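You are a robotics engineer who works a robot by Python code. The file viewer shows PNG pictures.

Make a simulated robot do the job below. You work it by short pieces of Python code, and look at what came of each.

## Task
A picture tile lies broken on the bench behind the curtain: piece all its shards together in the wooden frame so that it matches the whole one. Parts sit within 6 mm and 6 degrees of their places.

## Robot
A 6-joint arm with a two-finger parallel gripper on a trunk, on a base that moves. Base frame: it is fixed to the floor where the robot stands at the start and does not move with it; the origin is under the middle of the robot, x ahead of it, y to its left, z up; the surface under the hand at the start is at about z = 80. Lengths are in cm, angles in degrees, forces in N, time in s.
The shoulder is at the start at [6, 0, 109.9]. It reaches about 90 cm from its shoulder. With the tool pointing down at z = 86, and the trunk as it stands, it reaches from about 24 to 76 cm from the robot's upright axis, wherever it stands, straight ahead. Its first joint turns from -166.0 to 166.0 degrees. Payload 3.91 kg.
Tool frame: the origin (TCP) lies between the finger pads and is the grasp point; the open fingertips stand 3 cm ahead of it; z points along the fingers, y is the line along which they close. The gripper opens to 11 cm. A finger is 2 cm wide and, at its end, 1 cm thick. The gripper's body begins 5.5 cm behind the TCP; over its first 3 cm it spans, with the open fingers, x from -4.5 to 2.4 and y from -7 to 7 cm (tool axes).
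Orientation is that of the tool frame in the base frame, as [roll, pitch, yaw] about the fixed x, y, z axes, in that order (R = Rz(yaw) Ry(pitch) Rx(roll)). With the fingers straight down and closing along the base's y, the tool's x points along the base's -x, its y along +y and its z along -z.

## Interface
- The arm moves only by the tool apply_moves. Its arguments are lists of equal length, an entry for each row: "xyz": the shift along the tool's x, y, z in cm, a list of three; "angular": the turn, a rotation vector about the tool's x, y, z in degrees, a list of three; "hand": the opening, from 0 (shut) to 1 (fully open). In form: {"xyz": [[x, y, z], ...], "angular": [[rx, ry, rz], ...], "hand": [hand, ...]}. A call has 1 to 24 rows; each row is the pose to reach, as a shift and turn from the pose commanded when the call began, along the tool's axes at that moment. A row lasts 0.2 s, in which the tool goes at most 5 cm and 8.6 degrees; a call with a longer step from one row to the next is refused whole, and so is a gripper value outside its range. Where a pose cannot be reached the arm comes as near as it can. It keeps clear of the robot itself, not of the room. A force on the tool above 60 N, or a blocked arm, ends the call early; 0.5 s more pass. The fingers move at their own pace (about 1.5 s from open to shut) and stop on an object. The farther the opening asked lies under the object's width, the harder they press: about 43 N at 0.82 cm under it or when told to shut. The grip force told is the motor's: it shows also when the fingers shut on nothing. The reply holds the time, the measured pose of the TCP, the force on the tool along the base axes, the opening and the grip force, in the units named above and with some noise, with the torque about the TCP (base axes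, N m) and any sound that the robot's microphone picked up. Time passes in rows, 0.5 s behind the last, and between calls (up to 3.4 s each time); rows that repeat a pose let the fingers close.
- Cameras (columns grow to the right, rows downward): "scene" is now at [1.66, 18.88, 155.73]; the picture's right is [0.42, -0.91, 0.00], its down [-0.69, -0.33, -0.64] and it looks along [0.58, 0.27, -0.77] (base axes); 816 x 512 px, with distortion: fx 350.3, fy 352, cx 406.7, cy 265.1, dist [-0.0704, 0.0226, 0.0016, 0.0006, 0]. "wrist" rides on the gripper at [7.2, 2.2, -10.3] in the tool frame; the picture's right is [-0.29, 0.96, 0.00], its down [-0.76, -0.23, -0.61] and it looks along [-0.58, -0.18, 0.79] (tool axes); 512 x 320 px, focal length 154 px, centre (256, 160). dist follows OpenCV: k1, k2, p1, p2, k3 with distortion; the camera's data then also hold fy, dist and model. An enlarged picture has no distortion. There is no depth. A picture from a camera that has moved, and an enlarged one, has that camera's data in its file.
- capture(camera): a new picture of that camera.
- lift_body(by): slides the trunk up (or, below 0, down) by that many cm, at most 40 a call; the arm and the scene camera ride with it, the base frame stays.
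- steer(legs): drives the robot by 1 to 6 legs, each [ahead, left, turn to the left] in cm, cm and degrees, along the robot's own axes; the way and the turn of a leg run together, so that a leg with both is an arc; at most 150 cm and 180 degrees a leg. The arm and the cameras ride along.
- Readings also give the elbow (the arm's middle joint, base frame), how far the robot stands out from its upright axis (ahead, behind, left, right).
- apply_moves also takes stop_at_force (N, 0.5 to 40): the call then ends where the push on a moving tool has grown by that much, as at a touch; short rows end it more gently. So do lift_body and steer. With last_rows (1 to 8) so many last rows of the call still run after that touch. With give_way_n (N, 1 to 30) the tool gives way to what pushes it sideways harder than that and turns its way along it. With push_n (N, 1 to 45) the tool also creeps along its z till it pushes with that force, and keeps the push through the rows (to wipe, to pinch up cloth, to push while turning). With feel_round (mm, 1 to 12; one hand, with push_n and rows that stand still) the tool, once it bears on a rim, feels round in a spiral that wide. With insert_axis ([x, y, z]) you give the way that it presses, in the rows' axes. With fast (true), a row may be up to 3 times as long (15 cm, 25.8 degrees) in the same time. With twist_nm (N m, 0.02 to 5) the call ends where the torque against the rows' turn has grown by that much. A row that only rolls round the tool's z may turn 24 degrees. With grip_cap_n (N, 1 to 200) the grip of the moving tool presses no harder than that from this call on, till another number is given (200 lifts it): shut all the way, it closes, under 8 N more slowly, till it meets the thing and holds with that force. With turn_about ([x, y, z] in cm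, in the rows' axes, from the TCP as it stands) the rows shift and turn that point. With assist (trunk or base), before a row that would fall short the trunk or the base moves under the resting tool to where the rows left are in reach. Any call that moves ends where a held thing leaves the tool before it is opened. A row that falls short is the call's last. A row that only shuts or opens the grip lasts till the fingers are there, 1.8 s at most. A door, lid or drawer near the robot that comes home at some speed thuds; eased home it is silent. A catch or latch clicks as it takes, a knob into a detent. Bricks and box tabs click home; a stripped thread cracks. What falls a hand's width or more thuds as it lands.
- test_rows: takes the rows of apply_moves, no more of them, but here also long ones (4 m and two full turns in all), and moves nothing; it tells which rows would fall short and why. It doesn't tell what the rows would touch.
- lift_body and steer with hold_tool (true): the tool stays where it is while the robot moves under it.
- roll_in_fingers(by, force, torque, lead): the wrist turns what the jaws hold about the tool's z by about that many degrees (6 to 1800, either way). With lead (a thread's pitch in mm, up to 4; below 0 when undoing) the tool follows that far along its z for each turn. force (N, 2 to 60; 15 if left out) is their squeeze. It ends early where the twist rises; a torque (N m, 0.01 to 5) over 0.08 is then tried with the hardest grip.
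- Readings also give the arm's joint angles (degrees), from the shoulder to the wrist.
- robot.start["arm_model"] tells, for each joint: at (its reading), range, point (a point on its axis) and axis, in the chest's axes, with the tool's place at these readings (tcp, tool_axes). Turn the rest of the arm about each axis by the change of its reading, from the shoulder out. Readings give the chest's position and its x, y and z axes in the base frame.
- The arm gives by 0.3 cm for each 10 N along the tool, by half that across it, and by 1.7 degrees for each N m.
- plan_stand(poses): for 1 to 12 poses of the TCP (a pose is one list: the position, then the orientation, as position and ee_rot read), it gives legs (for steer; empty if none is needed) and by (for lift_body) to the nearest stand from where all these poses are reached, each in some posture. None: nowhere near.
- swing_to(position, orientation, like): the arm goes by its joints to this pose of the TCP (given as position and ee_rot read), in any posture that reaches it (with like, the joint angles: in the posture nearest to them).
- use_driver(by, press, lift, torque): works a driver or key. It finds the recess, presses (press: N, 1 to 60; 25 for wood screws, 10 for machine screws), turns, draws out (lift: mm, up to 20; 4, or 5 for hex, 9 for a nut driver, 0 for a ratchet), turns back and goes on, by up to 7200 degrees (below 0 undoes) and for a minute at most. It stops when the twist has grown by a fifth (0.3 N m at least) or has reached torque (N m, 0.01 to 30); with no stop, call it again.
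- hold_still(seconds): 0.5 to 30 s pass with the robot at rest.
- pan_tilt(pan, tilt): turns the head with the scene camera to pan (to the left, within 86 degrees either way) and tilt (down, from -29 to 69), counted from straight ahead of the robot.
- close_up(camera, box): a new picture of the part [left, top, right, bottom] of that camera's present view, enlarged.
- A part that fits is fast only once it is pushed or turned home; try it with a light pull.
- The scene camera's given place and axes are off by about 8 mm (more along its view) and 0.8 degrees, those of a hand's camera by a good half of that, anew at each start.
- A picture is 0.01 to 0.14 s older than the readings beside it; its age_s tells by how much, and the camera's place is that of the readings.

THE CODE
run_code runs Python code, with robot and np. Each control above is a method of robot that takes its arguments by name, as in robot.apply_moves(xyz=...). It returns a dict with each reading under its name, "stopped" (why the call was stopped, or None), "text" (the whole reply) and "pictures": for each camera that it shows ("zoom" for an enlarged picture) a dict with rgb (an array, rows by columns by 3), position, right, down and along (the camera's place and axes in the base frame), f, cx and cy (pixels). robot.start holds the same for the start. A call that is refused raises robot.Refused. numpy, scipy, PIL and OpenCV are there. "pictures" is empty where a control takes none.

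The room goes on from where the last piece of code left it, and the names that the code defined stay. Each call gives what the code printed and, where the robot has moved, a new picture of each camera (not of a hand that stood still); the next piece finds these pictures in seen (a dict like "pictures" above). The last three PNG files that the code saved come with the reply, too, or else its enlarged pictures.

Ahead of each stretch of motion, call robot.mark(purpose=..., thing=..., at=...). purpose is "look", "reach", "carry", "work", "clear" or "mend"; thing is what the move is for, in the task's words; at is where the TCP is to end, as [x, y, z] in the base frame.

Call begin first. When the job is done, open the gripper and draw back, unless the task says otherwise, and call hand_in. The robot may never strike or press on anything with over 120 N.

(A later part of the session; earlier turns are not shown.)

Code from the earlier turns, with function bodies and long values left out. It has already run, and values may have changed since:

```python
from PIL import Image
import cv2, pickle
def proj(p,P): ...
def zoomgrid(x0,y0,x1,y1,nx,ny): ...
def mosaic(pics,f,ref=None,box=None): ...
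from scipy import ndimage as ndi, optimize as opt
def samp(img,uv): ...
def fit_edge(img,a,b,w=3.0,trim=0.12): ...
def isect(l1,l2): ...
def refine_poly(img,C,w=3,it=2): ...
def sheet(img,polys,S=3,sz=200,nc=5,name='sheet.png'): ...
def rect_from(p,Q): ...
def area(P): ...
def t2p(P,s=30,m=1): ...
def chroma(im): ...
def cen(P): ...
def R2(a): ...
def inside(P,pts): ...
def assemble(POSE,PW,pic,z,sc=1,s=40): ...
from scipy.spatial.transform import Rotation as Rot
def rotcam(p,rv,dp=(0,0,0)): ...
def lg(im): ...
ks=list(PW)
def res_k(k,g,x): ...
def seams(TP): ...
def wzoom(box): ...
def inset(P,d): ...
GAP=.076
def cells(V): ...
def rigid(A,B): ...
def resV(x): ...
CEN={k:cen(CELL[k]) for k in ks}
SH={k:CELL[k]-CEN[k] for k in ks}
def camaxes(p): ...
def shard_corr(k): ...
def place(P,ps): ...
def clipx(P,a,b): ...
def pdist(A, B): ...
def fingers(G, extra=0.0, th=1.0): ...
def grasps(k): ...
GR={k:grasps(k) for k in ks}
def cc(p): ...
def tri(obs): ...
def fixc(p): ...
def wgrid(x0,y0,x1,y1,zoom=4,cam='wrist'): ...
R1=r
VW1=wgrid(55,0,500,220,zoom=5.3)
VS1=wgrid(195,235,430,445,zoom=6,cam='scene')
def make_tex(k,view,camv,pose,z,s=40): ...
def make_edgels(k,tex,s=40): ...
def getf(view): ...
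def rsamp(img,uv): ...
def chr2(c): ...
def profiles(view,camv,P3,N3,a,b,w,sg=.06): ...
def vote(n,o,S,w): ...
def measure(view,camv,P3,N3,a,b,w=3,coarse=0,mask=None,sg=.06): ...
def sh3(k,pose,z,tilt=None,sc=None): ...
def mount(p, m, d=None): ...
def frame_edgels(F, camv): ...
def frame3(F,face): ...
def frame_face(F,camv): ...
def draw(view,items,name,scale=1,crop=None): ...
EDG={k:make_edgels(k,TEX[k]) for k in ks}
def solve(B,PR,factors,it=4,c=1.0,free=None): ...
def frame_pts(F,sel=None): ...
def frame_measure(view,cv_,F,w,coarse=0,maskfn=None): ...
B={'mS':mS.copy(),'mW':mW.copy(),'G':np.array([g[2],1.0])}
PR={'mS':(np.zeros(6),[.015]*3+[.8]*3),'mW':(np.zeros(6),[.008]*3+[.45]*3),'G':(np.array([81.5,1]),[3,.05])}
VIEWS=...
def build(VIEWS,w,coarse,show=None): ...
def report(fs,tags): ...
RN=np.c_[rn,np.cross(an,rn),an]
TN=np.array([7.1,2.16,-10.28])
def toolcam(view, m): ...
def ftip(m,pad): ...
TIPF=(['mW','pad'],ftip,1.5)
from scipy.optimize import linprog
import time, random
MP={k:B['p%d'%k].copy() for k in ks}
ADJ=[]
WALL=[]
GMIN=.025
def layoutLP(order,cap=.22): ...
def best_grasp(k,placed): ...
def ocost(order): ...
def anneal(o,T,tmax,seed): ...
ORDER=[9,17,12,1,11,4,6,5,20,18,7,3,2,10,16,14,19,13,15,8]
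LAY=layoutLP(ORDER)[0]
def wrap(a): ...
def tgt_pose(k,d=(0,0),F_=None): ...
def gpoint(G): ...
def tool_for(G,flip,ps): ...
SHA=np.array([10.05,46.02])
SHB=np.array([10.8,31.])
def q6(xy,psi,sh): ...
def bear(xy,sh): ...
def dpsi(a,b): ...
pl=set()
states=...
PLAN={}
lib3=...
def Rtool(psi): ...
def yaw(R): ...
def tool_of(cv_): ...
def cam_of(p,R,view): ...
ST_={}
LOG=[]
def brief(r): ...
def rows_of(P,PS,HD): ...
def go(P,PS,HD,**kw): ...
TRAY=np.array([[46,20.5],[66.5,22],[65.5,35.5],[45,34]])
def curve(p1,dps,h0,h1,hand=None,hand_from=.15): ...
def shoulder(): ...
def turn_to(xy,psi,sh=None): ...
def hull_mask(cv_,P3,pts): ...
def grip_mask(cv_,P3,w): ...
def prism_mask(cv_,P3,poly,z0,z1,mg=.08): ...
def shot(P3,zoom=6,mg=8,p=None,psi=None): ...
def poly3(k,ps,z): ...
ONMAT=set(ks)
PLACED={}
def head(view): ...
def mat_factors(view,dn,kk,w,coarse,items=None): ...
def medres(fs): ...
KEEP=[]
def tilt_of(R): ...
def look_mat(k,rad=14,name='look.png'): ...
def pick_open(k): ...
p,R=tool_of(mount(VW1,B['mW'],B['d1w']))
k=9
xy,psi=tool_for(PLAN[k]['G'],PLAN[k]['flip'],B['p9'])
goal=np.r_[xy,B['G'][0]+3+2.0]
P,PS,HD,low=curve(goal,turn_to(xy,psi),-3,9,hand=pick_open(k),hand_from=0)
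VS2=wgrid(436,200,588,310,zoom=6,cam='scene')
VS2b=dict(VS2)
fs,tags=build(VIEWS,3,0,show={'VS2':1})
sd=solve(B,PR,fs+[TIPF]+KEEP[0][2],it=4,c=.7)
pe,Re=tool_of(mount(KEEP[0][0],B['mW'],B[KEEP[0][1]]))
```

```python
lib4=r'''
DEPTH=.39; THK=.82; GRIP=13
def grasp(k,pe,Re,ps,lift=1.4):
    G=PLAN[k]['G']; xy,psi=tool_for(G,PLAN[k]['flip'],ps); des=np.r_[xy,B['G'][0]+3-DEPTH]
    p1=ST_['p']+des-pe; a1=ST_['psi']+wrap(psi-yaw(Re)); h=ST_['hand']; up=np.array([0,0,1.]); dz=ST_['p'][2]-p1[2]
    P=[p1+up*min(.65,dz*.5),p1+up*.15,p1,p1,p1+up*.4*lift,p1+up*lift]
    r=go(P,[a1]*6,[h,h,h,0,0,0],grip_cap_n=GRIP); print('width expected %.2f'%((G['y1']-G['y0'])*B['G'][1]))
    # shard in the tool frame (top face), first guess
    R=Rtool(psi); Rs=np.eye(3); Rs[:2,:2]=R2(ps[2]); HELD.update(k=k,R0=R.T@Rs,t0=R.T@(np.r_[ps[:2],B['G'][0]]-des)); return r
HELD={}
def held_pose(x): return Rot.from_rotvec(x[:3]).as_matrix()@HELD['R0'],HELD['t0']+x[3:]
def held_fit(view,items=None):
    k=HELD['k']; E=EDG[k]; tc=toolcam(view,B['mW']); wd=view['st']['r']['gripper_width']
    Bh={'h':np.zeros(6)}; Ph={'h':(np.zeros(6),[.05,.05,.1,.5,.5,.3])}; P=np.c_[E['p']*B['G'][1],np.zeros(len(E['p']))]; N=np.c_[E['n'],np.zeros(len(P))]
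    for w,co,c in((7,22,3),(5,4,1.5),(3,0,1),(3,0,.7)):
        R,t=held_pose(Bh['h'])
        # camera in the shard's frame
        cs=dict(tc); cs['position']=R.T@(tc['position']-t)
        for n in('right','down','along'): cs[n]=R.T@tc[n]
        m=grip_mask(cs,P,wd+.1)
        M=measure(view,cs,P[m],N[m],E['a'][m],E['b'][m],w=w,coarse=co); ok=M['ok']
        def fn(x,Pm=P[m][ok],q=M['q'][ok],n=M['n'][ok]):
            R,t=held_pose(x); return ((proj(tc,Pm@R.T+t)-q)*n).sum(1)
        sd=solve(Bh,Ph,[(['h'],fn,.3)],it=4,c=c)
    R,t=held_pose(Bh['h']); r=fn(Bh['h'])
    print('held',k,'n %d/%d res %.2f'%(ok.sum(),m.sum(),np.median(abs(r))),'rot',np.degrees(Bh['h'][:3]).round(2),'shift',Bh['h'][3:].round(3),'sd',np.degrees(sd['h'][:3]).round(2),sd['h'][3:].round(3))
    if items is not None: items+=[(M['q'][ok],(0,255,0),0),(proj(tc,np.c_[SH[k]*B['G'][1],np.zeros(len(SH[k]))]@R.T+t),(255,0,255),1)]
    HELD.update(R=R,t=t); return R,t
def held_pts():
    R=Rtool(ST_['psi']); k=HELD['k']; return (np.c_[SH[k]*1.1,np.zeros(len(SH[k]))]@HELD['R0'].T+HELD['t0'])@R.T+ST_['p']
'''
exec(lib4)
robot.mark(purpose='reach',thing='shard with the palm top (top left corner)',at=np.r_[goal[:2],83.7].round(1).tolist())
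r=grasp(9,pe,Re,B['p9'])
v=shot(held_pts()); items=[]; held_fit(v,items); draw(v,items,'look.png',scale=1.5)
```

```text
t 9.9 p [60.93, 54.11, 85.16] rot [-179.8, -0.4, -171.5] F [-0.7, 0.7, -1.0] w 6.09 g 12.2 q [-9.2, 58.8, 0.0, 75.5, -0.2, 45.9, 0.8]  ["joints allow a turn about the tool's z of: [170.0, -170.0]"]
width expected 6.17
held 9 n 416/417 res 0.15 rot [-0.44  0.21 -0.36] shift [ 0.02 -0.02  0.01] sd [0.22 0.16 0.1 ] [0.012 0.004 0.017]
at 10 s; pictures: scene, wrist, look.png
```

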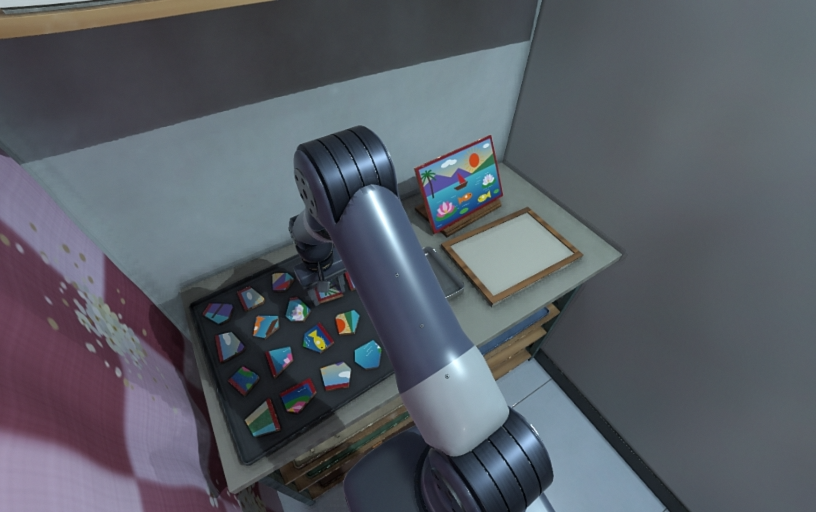

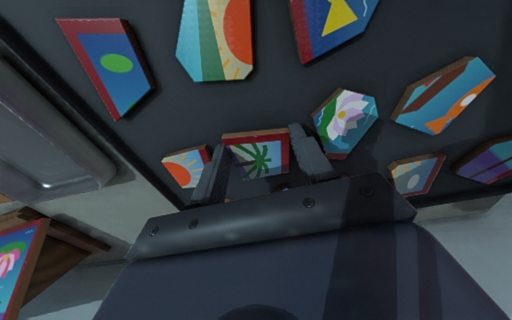

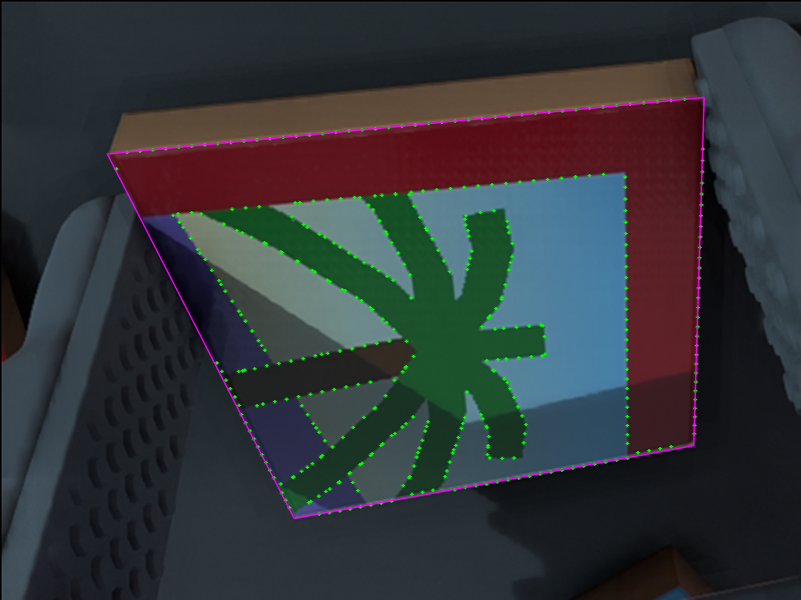

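```python
lib5=r'''
def zfloor(): return B['F'][3]-B['F'][8]
def fpose(k,x,F_=None):
    F_=B['F'] if F_ is None else F_; return np.r_[place(CEN[k]*B['G'][1]+x[:2],F_[:3]),F_[2]+x[2]]
def fcoord(k,ps):
    F_=B['F']; return np.r_[(ps[:2]-F_[:2])@R2(F_[2])-CEN[k]*B['G'][1],wrap(ps[2]-F_[2])]
def disp(k,p):
    x=B['f%d'%k]; r=p-CEN[k]; return x[:2]+x[2]*np.array([-r[1],r[0]])
def wallgap(n): return (B['F'][4]/2-15*B['G'][1] if abs(n[0])>.5 else B['F'][5]/2-10*B['G'][1])
def plan_next(k0):
    rest=[k for k in ORDER if k not in PLACED]; assert rest[0]==k0
    pos={k:i for i,k in enumerate(rest)}; n_=len(rest); W=9; N=n_*W+2; A=[];b=[]
    D=lambda k:slice(W*pos[k],W*pos[k]+2); E=lambda k:slice(W*pos[k]+2,W*pos[k]+4); C=lambda k:W*pos[k]+4
    def row(): A.append(np.zeros(N)); return A[-1]
    for i,j,n,p,q in ADJ:
        if pos.get(i,-1)>pos.get(j,-1): i,j,n=j,i,-n
        if j not in pos: continue
        g0=GAP-(max(disp(i,p)@n,disp(i,q)@n) if i not in pos else 0)
        r=row(); r[D(j)]=-n; r[-2]=-1; b.append(g0-GMIN)
        r2=row(); r2[E(j)]=-n; r2[C(j)]=1; r2[C(j)+1]=1; b.append(g0)
        if i in pos: r[D(i)]=n; r2[D(i)]=n
    for k,n,p,q in WALL:
        if k not in pos: continue
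        r=row(); r[D(k)]=n; r[-2]=-1; b.append(wallgap(n)-GMIN)
        r=row(); r[E(k)]=n; r[C(k)]=1; r[C(k)+1]=1; b.append(wallgap(n))
    c=np.zeros(N); c[-1]=-6; c[-2]=200
    for k in rest:
        r=row(); r[-1]=1; r[C(k)]=-1; b.append(0); c[C(k)]=-1; c[C(k)+1]=-.15
        for ax in(0,1):
            for sg in(1,-1): r=row(); r[W*pos[k]+ax]=sg; r[C(k)+2+ax]=-1; b.append(0)
            c[C(k)+2+ax]=.03
    bd=[(-.26,.26)]*2+[(-.7,.7)]*2+[(-.2,.22),(0,.08),(0,1),(0,1),(0,0)]
    o=linprog(c,A_ub=np.array(A),b_ub=b,bounds=bd*n_+[(0,1),(-.2,.22)],method='highs'); x=o.x[:-2].reshape(n_,W); d=x[0,:2]
    if n_==1: d=x[0,2:4]
    # way in: the nearest offset with the best room (up to 2.5 mm)
    L=lines(k0); cl=min(.25,x[0,4]+x[0,5])
    if n_==1: cl=x[0,4]+x[0,5]
    oo=opt.minimize(lambda e:((e-d)**2).sum(),x[0,2:4],constraints=[dict(type='ineq',fun=lambda e:np.array([g-n@e-cl+1e-4 for _,n,g in L]))],method='SLSQP')
    return d,oo.x,cl,o.x[-1],o.x[-2]
def lines(k):
    L=[]
    for i,j,n,p,q in ADJ:
        if j==k: i,j,n=j,i,-n
        if i==k and j in PLACED: L.append((j,n,GAP+min(disp(j,p)@n,disp(j,q)@n)))
    return L+[('w',n,wallgap(n)) for kk,n,p,q in WALL if kk==k]
def gaps(k,x):
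    out=[]; dk=lambda p:x[:2]+x[2]*np.array([-(p-CEN[k])[1],(p-CEN[k])[0]])
    for i,j,n,p,q in ADJ:
        if j==k: i,j,n=j,i,-n
        if i==k and j in PLACED: out.append((j,[round(10*float(GAP+(disp(j,z)-dk(z))@n),1) for z in(p,q)]))
    return out+[('w',[round(10*float(wallgap(n)-dk(z)@n),1) for z in(p,q)]) for kk,n,p,q in WALL if kk==k]
B.setdefault('ZP',np.array([.81])); PR['ZP']=(np.array([.81]),[.03])
def frame_factors(view,dn,w,coarse,items=None,mn='mW',held=None,kk=None):
    cv_=mount(view,B[mn],B[dn]); hd=head(view); fs=[]; H,W=view['rgb'].shape[:2]; zf=zfloor(); zt=zf+B['ZP'][0]
    def vis(P3):
        uv=proj(cv_,P3); m=(uv[:,0]>0)&(uv[:,0]<W)&(uv[:,1]>0)&(uv[:,1]<H)&((P3-cv_['position'])@cv_['along']>3)
        if mn=='mW': m&=grip_mask(cv_,P3,view['st']['r']['gripper_width']+.1)
        if held is not None:
            p,R=tool_of(cv_); Q=(np.c_[SH[held],np.zeros(len(SH[held]))]@HELD['R'].T+HELD['t'])@R.T+p; m&=prism_mask(cv_,P3,Q[:,:2],Q[:,2].mean()-THK,Q[:,2].mean(),.12)
        return m
    def visF(P3):
        m=vis(P3); kind=frame_pts(B['F'])[2]
        for k in PLACED:
            poly=poly3(k,fpose(k,B['f%d'%k]),0)[:,:2]; m&=prism_mask(cv_,P3,poly,zf+.42,zt,.06)&((kind!=2)|(inside(poly,P3[:,:2])<-.6))
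        return m
    M=frame_measure(view,cv_,B['F'],w,coarse,visF); ok=M['ok']
    def fn(m,d,F,ok=ok,q=M['q'][ok],n=M['n'][ok],hd=hd): return ((proj(mount(hd,m,d),frame_pts(F)[0][ok])-q)*n).sum(1)
    if ok.sum()>5: fs.append(([mn,dn,'F'],fn,.25))
    if items is not None: items+=[(M['q'][ok],(0,255,255),0)]
    for k in (PLACED if kk is None else kk):
        P3,N3=sh3(k,fpose(k,B['f%d'%k]),zt,sc=B['G'][1]); m=vis(P3)
        if m.sum()<30: continue
        M=measure(view,cv_,P3[m],N3[m],EDG[k]['a'][m],EDG[k]['b'][m],w=w,coarse=coarse); ok=M['ok']
        if ok.sum()<25: continue
        def fn(m_,d,x,F,ZP,G,k=k,E=EDG[k]['p'][m][ok],q=M['q'][ok],n=M['n'][ok],hd=hd):
            return ((proj(mount(hd,m_,d),np.c_[place(E*G[1],fpose(k,x,F)),np.full(len(E),F[3]-F[8]+ZP[0])])-q)*n).sum(1)
        fs.append(([mn,dn,'f%d'%k,'F','ZP','G'],fn,np.where(EDG[k]['e'][m][ok]<0,.15,.06)))
        if items is not None: items+=[(M['q'][ok],(255,255,0),0),(proj(cv_,poly3(k,fpose(k,B['f%d'%k]),zt)),(255,0,0),1)]
    return fs
KEEPF=[]
def look_frame(held=None,name='look.png',new=None,rad=22):
    Pf=frame_pts(B['F'])[0]; Pf=Pf[np.linalg.norm(Pf[:,:2]-ST_['p'][:2],axis=1)<rad]
    near=[poly3(k,fpose(k,B['f%d'%k]),zfloor()+.8) for k in PLACED if np.linalg.norm(fpose(k,B['f%d'%k])[:2]-ST_['p'][:2])<15]
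    view=shot(np.vstack([Pf,held_pts()]+near),zoom=5.3); dn='d%d'%len(B); B[dn]=np.zeros(6); PR[dn]=(np.zeros(6),[.0012]*3+[.09]*3)
    ih=[]
    if held: held_fit(view,ih)
    old={k:B['f%d'%k].copy() for k in PLACED}
    for k in PLACED: PR['f%d'%k]=(old[k],[.15,.15,.03] if k==new else [.025,.025,.005])
    for it,(w,co,c) in enumerate(((6,20,3),(5,5,1.5),(3,0,1),(3,0,.8))):
        items=[]; fs=frame_factors(view,dn,w,co,items,held=held); sd=solve(B,PR,fs,it=4,c=c,free=[dn]+(['f%d'%k for k in PLACED] if it or new else []))
    KEEPF.append((view,dn,fs)); p,R=tool_of(mount(view,B['mW'],B[dn]))
    mv={k:(B['f%d'%k]-old[k]) for k in PLACED}
    print('frame look: n',len(fs),'res',medres(fs[:1]),medres(fs),'d',B[dn].round(4),'sd',sd[dn][3:].round(3),'| tool - cmd',(p-ST_['p']).round(3),round(np.degrees(wrap(yaw(R)-ST_['psi'])),2),'tilt',tilt_of(R),'| moved mm',{k:[round(10*v[0],1),round(10*v[1],1),round(np.degrees(v[2]),1)] for k,v in mv.items() if max(abs(v)*[1,1,3])>.02})
    if name: draw(view,items+ih,name,scale=min(1,1400/view['rgb'].shape[1]))
    EST.update(p=p,R=R,view=view)
    if held:
        c=p+R@HELD['t']; Rs=R@HELD['R']; x=fcoord(held,np.r_[c[:2],yaw(Rs)]); EST.update(c=c,Rs=Rs,x=x)
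        print('  shard %d at mm'%held,(10*x[:2]).round(2),'deg %.2f'%np.degrees(x[2]),'tilt',tilt_of(Rs),'bottom above floor %.2f'%(c[2]-THK-zfloor()),'tips %.2f'%(p[2]-3-zfloor()),'gaps',gaps(held,x))
EST={}
def cmd_for(k,x,ztop):
    ps=fpose(k,np.r_[x[:2],x[2] if len(x)>2 else 0]); da=wrap(ps[2]-yaw(EST['Rs'])); off=EST['c']-EST['p']
    tcp=np.r_[ps[:2]-R2(da)@off[:2],ztop-off[2]]; return ST_['p']+tcp-EST['p'],ST_['psi']+da
def hover_goal(k,above=.6):
    d,e,cl,cm,sl=plan_next(k); ps=fpose(k,np.r_[e,0]); R,t=HELD.get('R'),HELD.get('t')
    psi=wrap(ps[2]+np.arctan2(R[1,0],R[0,0])); o=Rtool(psi)@t
    return np.r_[ps[:2],zfloor()+2*THK+above]-o,psi
def carry(k,above=.6):
    goal,psi=hover_goal(k,above); P,PS,HD,low=curve(goal,turn_to(goal[:2],psi),6,7.5)
    t=robot.test_rows(**rows_of(P[:24],PS[:24],HD[:24]))['text']; print('carry rows',len(P),'low over tray %.1f'%low,t); assert low>84 and t.startswith('every row')
    robot.mark(purpose='carry',thing=NAME[k],at=np.r_[goal[:2],goal[2]-1.1].round(1).tolist()); return go(P,PS,HD)
def end_height(k):
    depth=3-HELD['t'][2]; G=PLAN[k]['G']; zf=zfloor()
    if G['under']&set(PLACED): return zf+B['ZP'][0]+.09+depth
    overrim=any((abs(Fg+CEN[k])>[14.7,9.7]).any() for Fg in fingers(G,0,1.4))
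    return max(zf+THK+.03,zf+.42+.07+depth if overrim else 0)
def insert(k):
    d,e,cl,cm,sl=plan_next(k); zt=end_height(k); print('final mm',(10*d).round(2),'way in',(10*e).round(2),'room %.2f later %.2f slack %.2f'%(10*cl,10*cm,10*sl),'top above floor %.2f'%(zt-zfloor()))
    zf=zfloor(); z0=EST['c'][2]; ztouch=zf+2*THK
    seq=[(e,max(ztouch+.25,z0-.35)),(e,ztouch+.05),(e,max(zt,ztouch-.2))]
    if zt<ztouch-.45: seq+=[(e,zt+.12)]
    seq+=[(e,zt),((e+d)/2,zt),(d,zt)] if np.linalg.norm(e-d)>.03 else [(d,zt)]
    C=[cmd_for(k,x,z) for x,z in seq]; EST['d']=d; EST['zt']=zt
    return go([c[0] for c in C],[c[1] for c in C],[0]*len(C),stop_at_force=6)
NAME={9:'shard with the palm top (top left corner)',17:'shard of the bottom left corner',12:'shard with the left of the pink lotus',1:'shard with the palm trunk',11:'shard with the lily pads at the bottom edge',4:'shard with the right of the pink lotus',6:'shard with the left of the big cloud',5:'shard with the purple mountains',20:'shard with the belly of the orange fish',18:'shard with the right of the big cloud',7:'shard with the hull and the orange fish',3:'shard with the sail',2:'shard with the small cloud (top right corner)',10:'shard with the top of the sun',16:'shard with the green hill',14:'shard with the bottom of the sun',19:'shard with the three waves',13:'shard with the yellow fish',15:'shard of the bottom right corner',8:'shard with the white lotus'}
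'''
exec(lib5)
print(plan_next(9))
r=carry(9,above=.8); t0=time.time(); look_frame(held=9); print(time.time()-t0)
```

```text
(array([-0.06274873, -0.15505132]), array([ 0.16215127, -0.16482372]), 0.25, np.float64(0.18901979899824162), np.float64(0.0))
carry rows 13 low over tray 84.6 every row is in reach
t 13.5 p [60.95, 15.99, 86.12] rot [-179.9, -0.2, 105.9] F [0.0, 0.1, -1.2] w 6.09 g 12.7 q [30.4, 66.5, 0.0, 55.7, 0.1, 57.9, 43.5]  ["joints allow a turn about the tool's z of: [120.0, -210.0]"]
held 9 n 411/417 res 0.12 rot [-0.38  0.29 -0.39] shift [ 0.011 -0.021  0.03 ] sd [0.24 0.17 0.12] [0.014 0.004 0.02 ]
frame look: n 1 res 0.38 0.38 d [ 0.0006 -0.0007  0.0002  0.1234  0.0961  0.0486] sd [0.027 0.015 0.021] | tool - cmd [0.126 0.213 0.104] 0.19 tilt [-0.06  0.05] | moved mm {}
  shard 9 at mm [-0.32 -0.18] deg 0.23 tilt [-0.23 -0.43] bottom above floor 1.70 tips 2.16 gaps [('w', [0.4, 0.7]), ('w', [0.9, 1.1])]
2.777310371398926
at 14 s; pictures: scene, wrist, look.png
```

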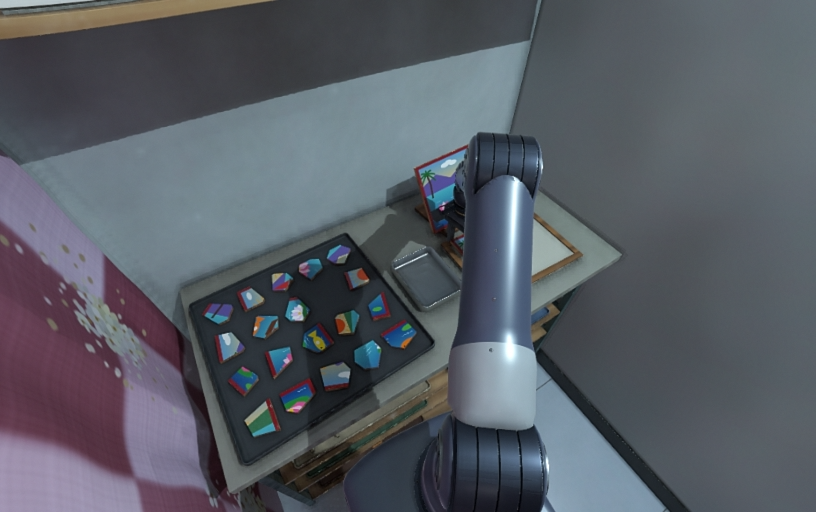

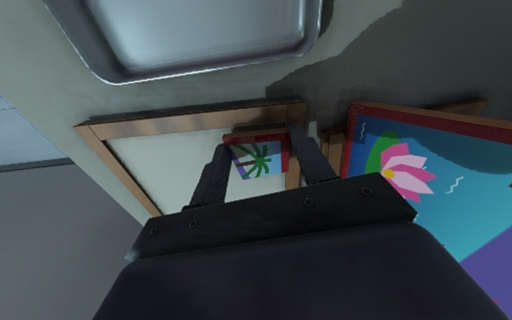

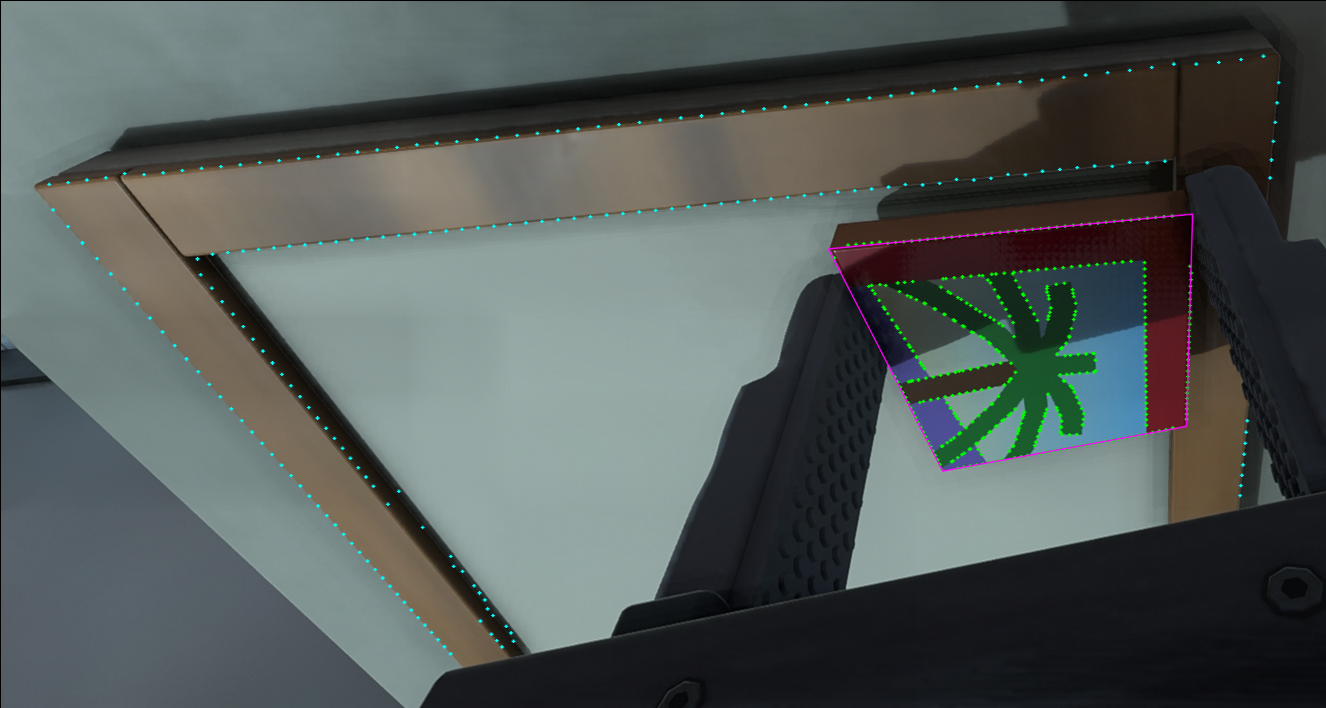

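```python
view,dn,fs=KEEPF[-1]; cv_=mount(view,B['mW'],B[dn]); P,N,kind=frame_pts(B['F']); uv=proj(cv_,P)
print(view['rgb'].shape)
tiles=[]
for (x,y) in((200,262),(400,490),(1165,165),(1180,480),(60,190),(1255,70)):
    s_=view['rgb'].shape[1]/1326; x,y=int(x*s_),int(y*s_); x=min(max(x,50),view['rgb'].shape[1]-50)
    t=cv2.resize(np.clip(view['rgb'][y-50:y+50,x-50:x+50]*1.7,0,255).astype(np.uint8),None,fx=5,fy=5,interpolation=cv2.INTER_CUBIC)
    for q,kd in zip(uv,kind):
        z=(q-[x-50,y-50]+.5)*5-.5
        if 0<z[0]<500 and 0<z[1]<500: cv2.circle(t,(int(z[0]),int(z[1])),2,[(255,0,0),(255,255,0),(0,255,255)][kd],-1)
    tiles.append(t)
Image.fromarray(np.vstack([np.hstack(tiles[:3]),np.hstack(tiles[3:])])).save('rim.png')
```

```text
(708, 1326, 3)
at 14 s; pictures: rim.png
```

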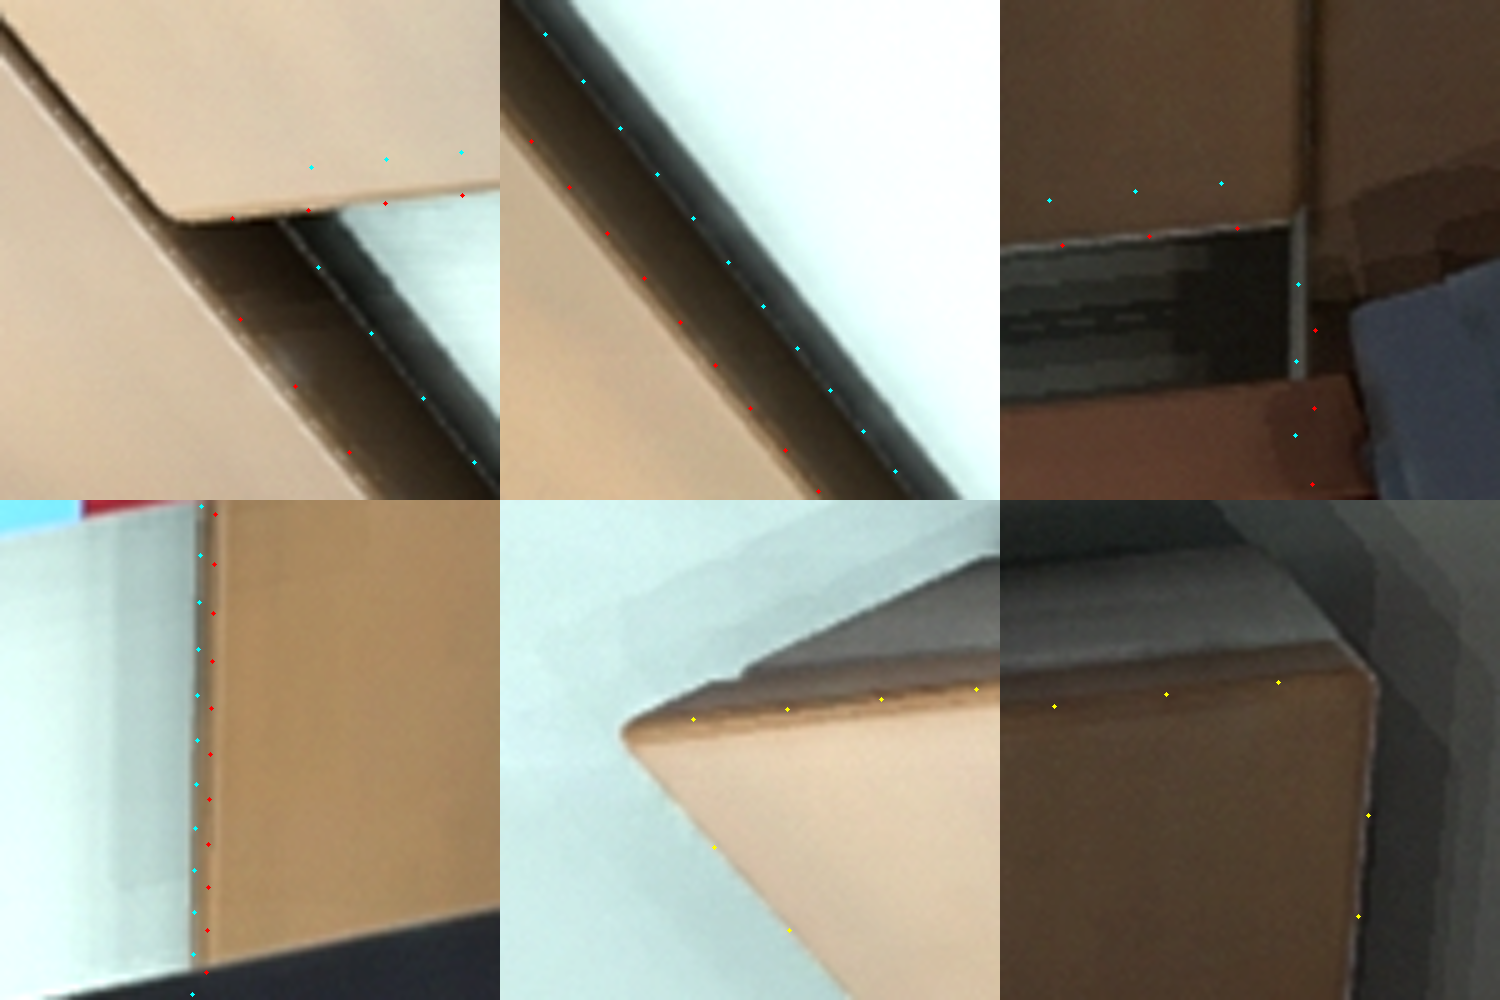

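```python
def wallgap(n): return (B['F'][4]/2-15*B['G'][1] if abs(n[0])>.5 else B['F'][5]/2-10*B['G'][1])-.0175
r=insert(9); look_frame(held=9)
```

```text
final mm [-0.45 -1.22] way in [ 1.8  -1.82] room 2.50 later 1.70 slack 0.00 top above floor 0.85
t 15.6 p [60.83, 15.86, 84.69] rot [179.9, -0.1, 105.3] F [0.0, 0.3, 1.6] w 6.09 g 12.5 q [30.8, 68.0, 0.0, 55.6, 0.2, 56.3, 43.7] STOPPED stopped in row 7: the force on the tool changed by as much as was asked; the commanded pose now lies on the row's line, as far along as the tool got ["joints allow a turn about the tool's z of: [120.0, -210.0]", "stopped in row 7: the force on the tool changed by as much as was asked; the commanded pose now lies on the row's line, as far along as the tool got"]
held 9 n 408/417 res 0.12 rot [-0.4   0.33 -0.38] shift [ 0.019 -0.02   0.019] sd [0.24 0.17 0.12] [0.014 0.004 0.02 ]
frame look: n 1 res 0.53 0.53 d [ 0.0004 -0.0011 -0.0007  0.0251  0.0025 -0.103 ] sd [0.024 0.015 0.021] | tool - cmd [ 0.026 -0.068  0.304] -0.18 tilt [ 0.1  -0.02] | moved mm {}
  shard 9 at mm [ 2.22 -2.48] deg -0.38 tilt [-0.4 -0.4] bottom above floor 0.24 tips 0.69 gaps [('w', [3.1, 2.7]), ('w', [3.3, 3.0])]
at 16 s; pictures: scene, wrist, look.png
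```

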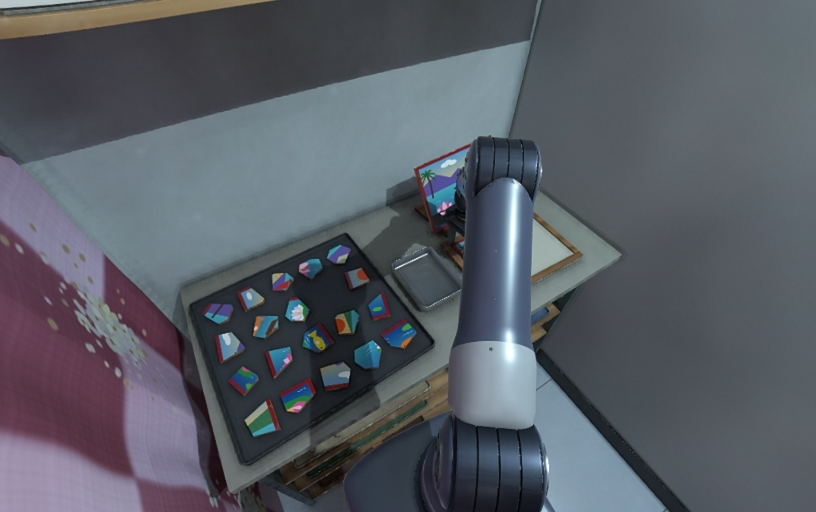

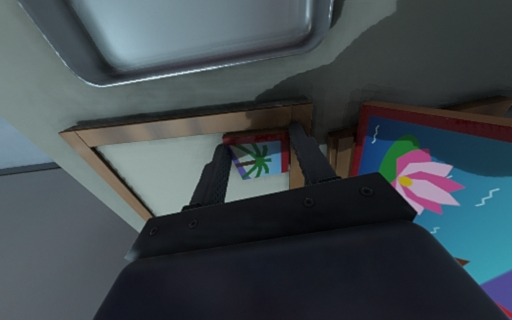

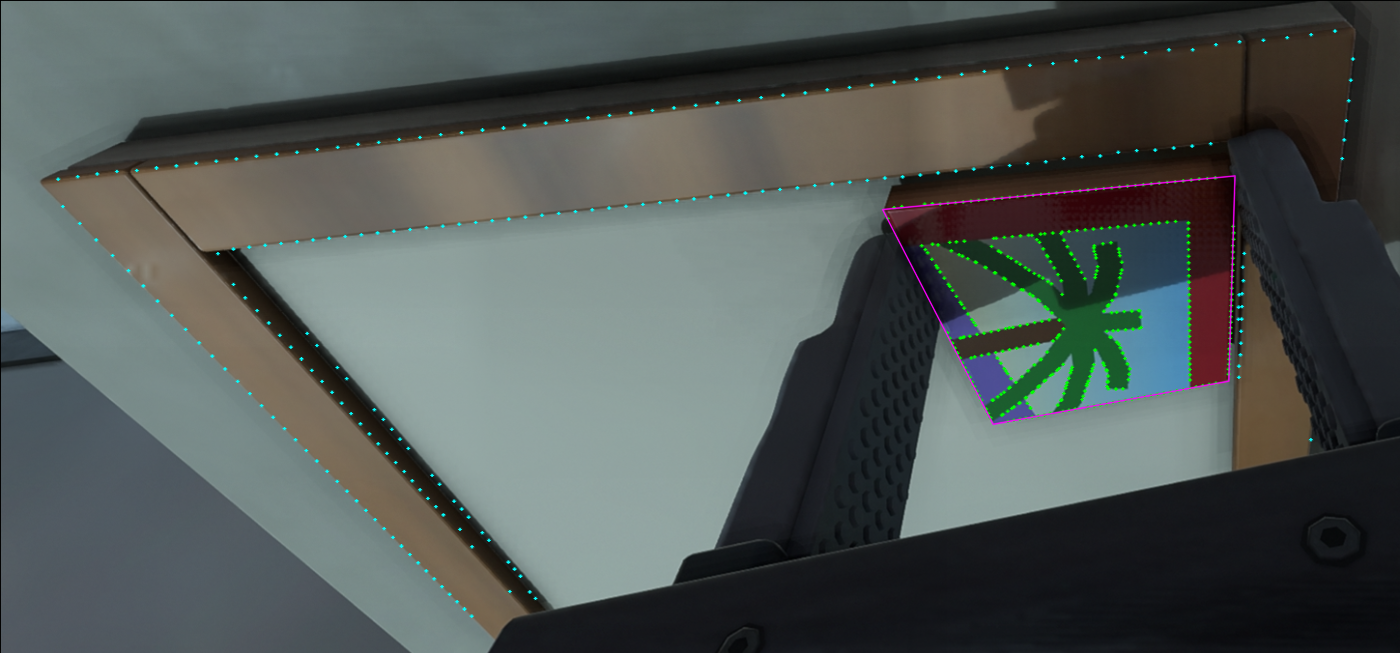

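```python
print(r['text'])
r2=robot.hold_still(seconds=0.5); print(r2['text'])
view=EST['view']; im=view['rgb']; print(im.shape)
s_=im.shape[1]/1400
a=im[int(100*s_):int(440*s_),int(830*s_):int(1380*s_)]
Image.fromarray(cv2.resize((255*(a/255.)**.6).astype(np.uint8),None,fx=2.6,fy=2.6,interpolation=cv2.INTER_CUBIC)).save('rim.png')
```

```text
time_s: 15.6
position: [60.83, 15.86, 84.69]
ee_rot: [179.9, -0.1, 105.3]
contact_force: [0.0, 0.3, 1.6]
wrist_torque: [-0.01, -0.09, 0.01]
gripper_width: 6.09
grasp_force: 12.5
joint angles: [30.8, 68.0, 0.0, 55.6, 0.2, 56.3, 43.7]
elbow: [37.87, 29.48, 126.33]
joints allow a turn about the tool's z of: [120.0, -210.0]
trunk travel left (down, up): [-53.9, 5.1]
robot x, y, heading: [4.1, 46.18, -0.2]
stands out: [62.8, 29.6, 29.6, 35.7]
chest position: [3.96, 46.05, 109.86]
chest axes: [[1.0, -0.0014, -0.0009], [0.0014, 1.0, 0.0003], [0.0009, -0.0003, 1.0]]
head pan, tilt: [-24.9, 50.0]
stopped in row 7: the force on the tool changed by as much as was asked; the commanded pose now lies on the row's line, as far along as the tool got
time_s: 16.1
position: [60.85, 15.84, 84.69]
ee_rot: [179.8, -0.1, 105.3]
contact_force: [-2.2, 0.3, 4.6]
mean force: [-1.2, 0.98, 3.84]
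wrist_torque: [0.05, -0.11, 0.03]
gripper_width: 6.09
grasp_force: 12.7
joint angles: [30.8, 68.1, 0.0, 55.4, 0.2, 56.4, 43.7]
elbow: [37.87, 29.48, 126.33]
trunk travel left (down, up): [-53.9, 5.1]
robot x, y, heading: [4.1, 46.18, -0.2]
stands out: [62.8, 29.6, 29.6, 35.7]
chest position: [3.92, 46.07, 109.86]
chest axes: [[1.0, -0.0016, -0.0006], [0.0016, 1.0, 0.0001], [0.0006, -0.0002, 1.0]]
head pan, tilt: [-24.9, 50.0]
(676, 1449, 3)
at 16 s; pictures: scene, wrist, rim.png
```

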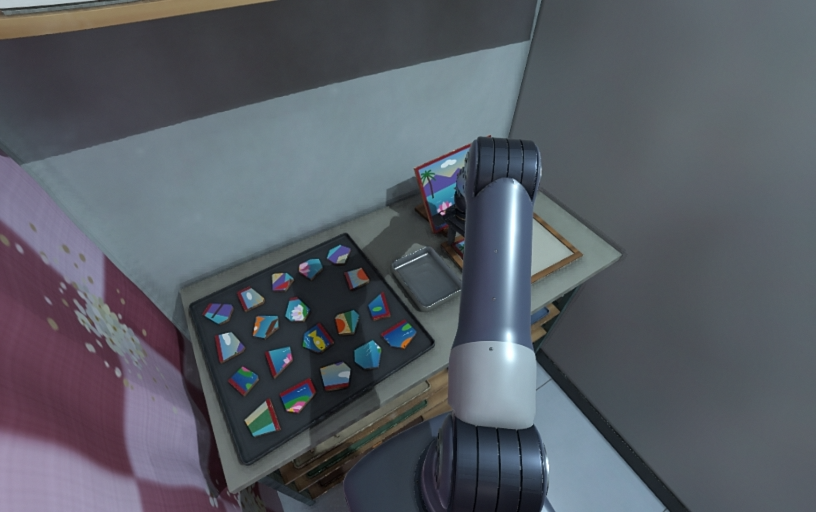

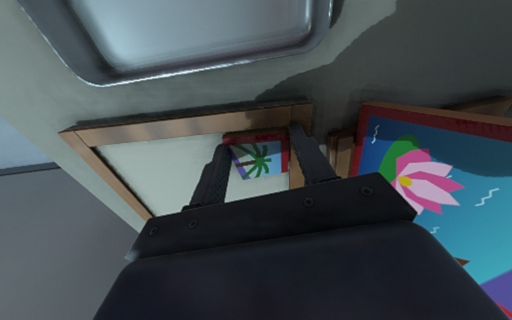

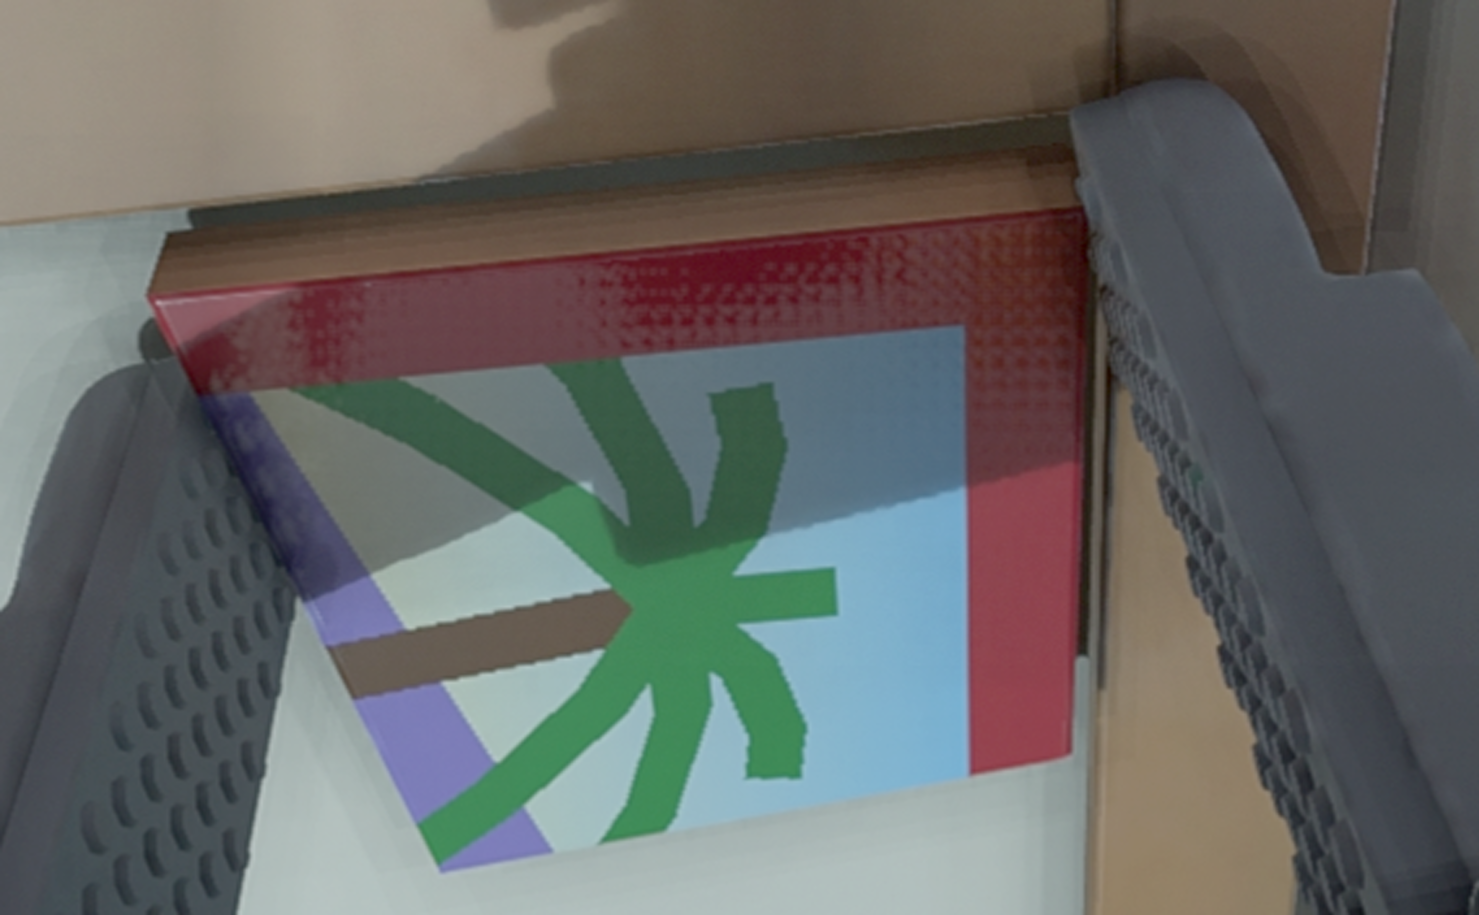

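```python
z=robot.close_up(camera='scene',box=[410,205,498,260])['pictures']['zoom']
Image.fromarray(cv2.resize((255*(z['rgb']/255.)**.6).astype(np.uint8),None,fx=1.7,fy=1.7,interpolation=cv2.INTER_CUBIC)).save('rim.png')
z2=fixc(robot.close_up(camera='wrist',box=[268,104,348,154])['pictures']['zoom'])
tc=toolcam(z2,B['mW']); im=cv2.resize((255*(z2['rgb']/255.)**.55).astype(np.uint8),None,fx=3,fy=3,interpolation=cv2.INTER_CUBIC)
for zz,col in((3,(255,0,0)),(3.25,(255,255,0))):
    q=proj(tc,np.array([[1,3.045,zz],[1,4.045,zz],[-1,4.045,zz],[-1,3.045,zz]])); cv2.polylines(im,[np.round(((q+.5)*3-.5)).astype(np.int32)],True,col,1,cv2.LINE_AA)
Image.fromarray(im).save('fing.png')
```

```text
at 16 s; pictures: rim.png, fing.png
```

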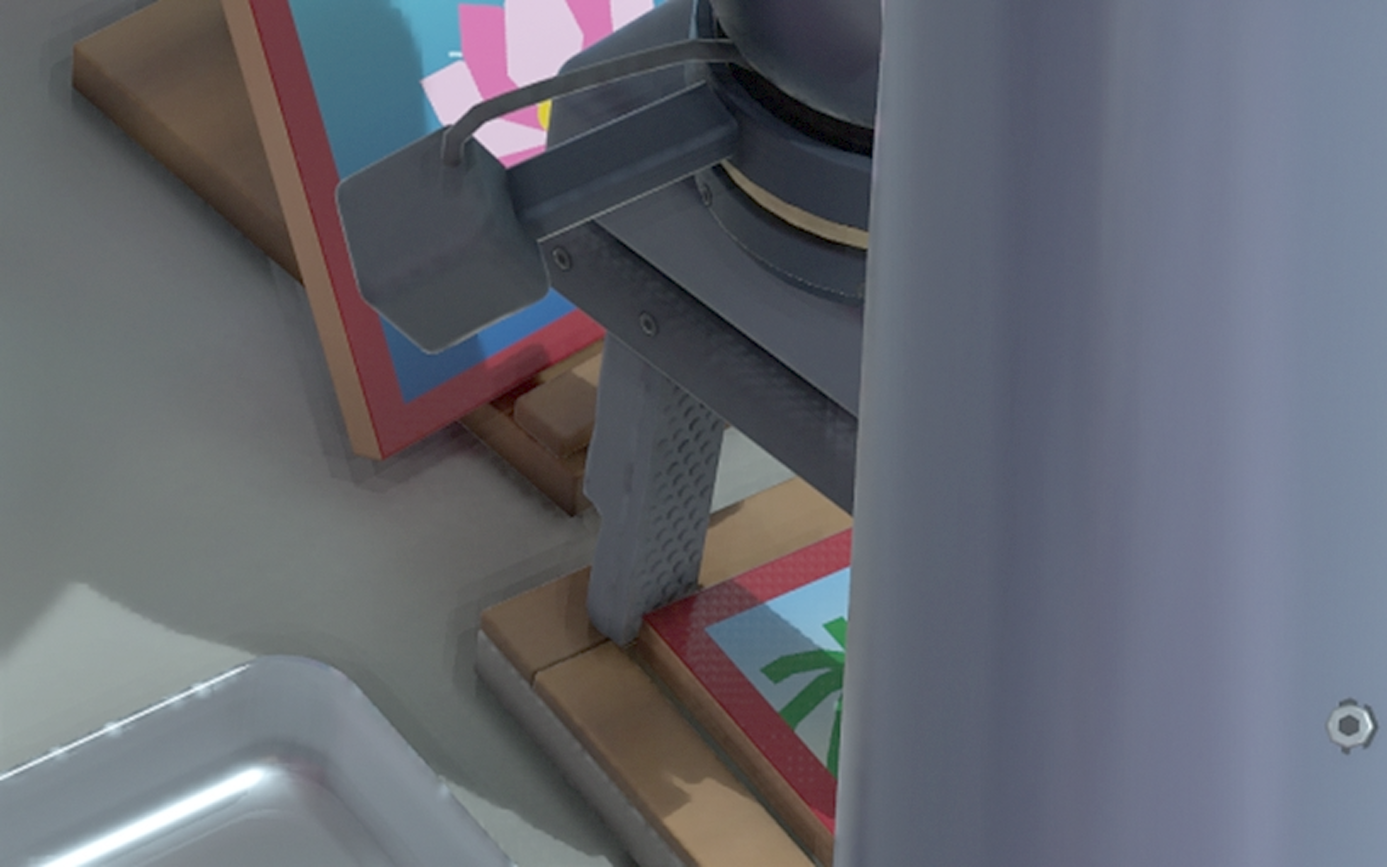

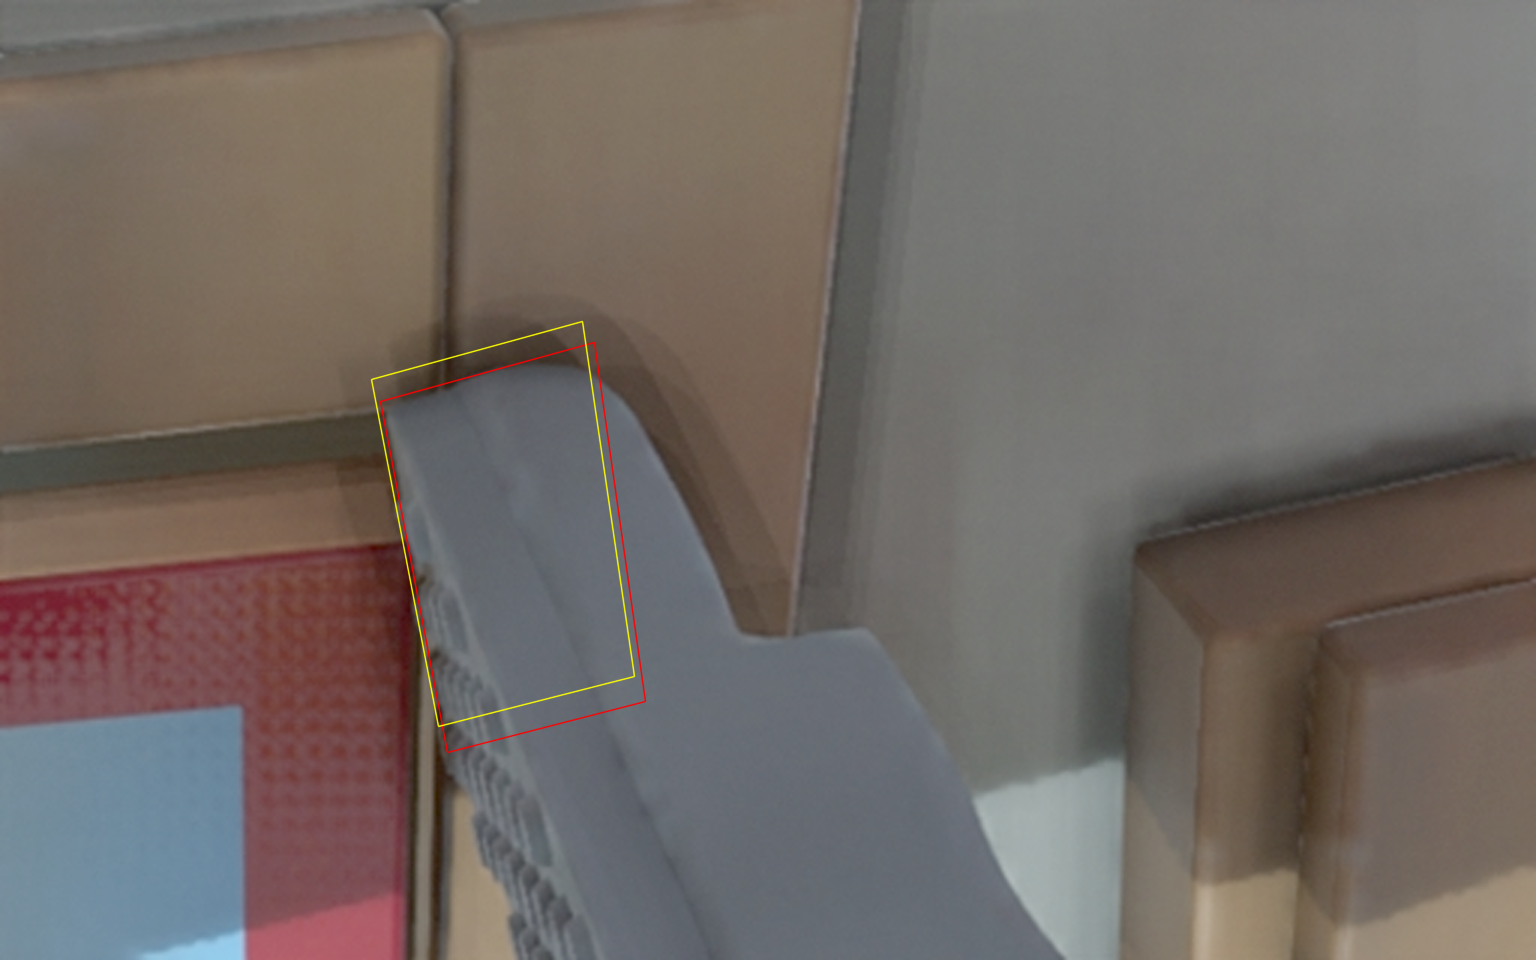

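```python
tiles=[];ORG=[]
for view,w in((VW1,11.0),(KEEP[0][0],7.0),(EST['view'],6.09)):
    tc=toolcam(view,B['mW']); row=[]
    for sy in(-1,1):
        for sx in(1,-1):
            q=proj(tc,np.array([sx*.96,w/2*sy,3.])); x,y=np.round(q).astype(int); ORG.append((x-20,y-20))
            t=view['rgb'][y-20:y+20,x-20:x+20].astype(float); t=(t-t.min())/(np.percentile(t,90)-t.min()); t=(255*t.clip(0,1)**.7).astype(np.uint8)
            t=cv2.resize(t,None,fx=10,fy=10,interpolation=cv2.INTER_CUBIC); z=(q-[x-20,y-20]+.5)*10-.5; cv2.circle(t,(int(z[0]),int(z[1])),3,(255,0,0),-1); row.append(t)
    tiles.append(np.hstack(row))
Image.fromarray(np.vstack(tiles)).save('fing.png')
```

```text
at 16 s; pictures: fing.png
```

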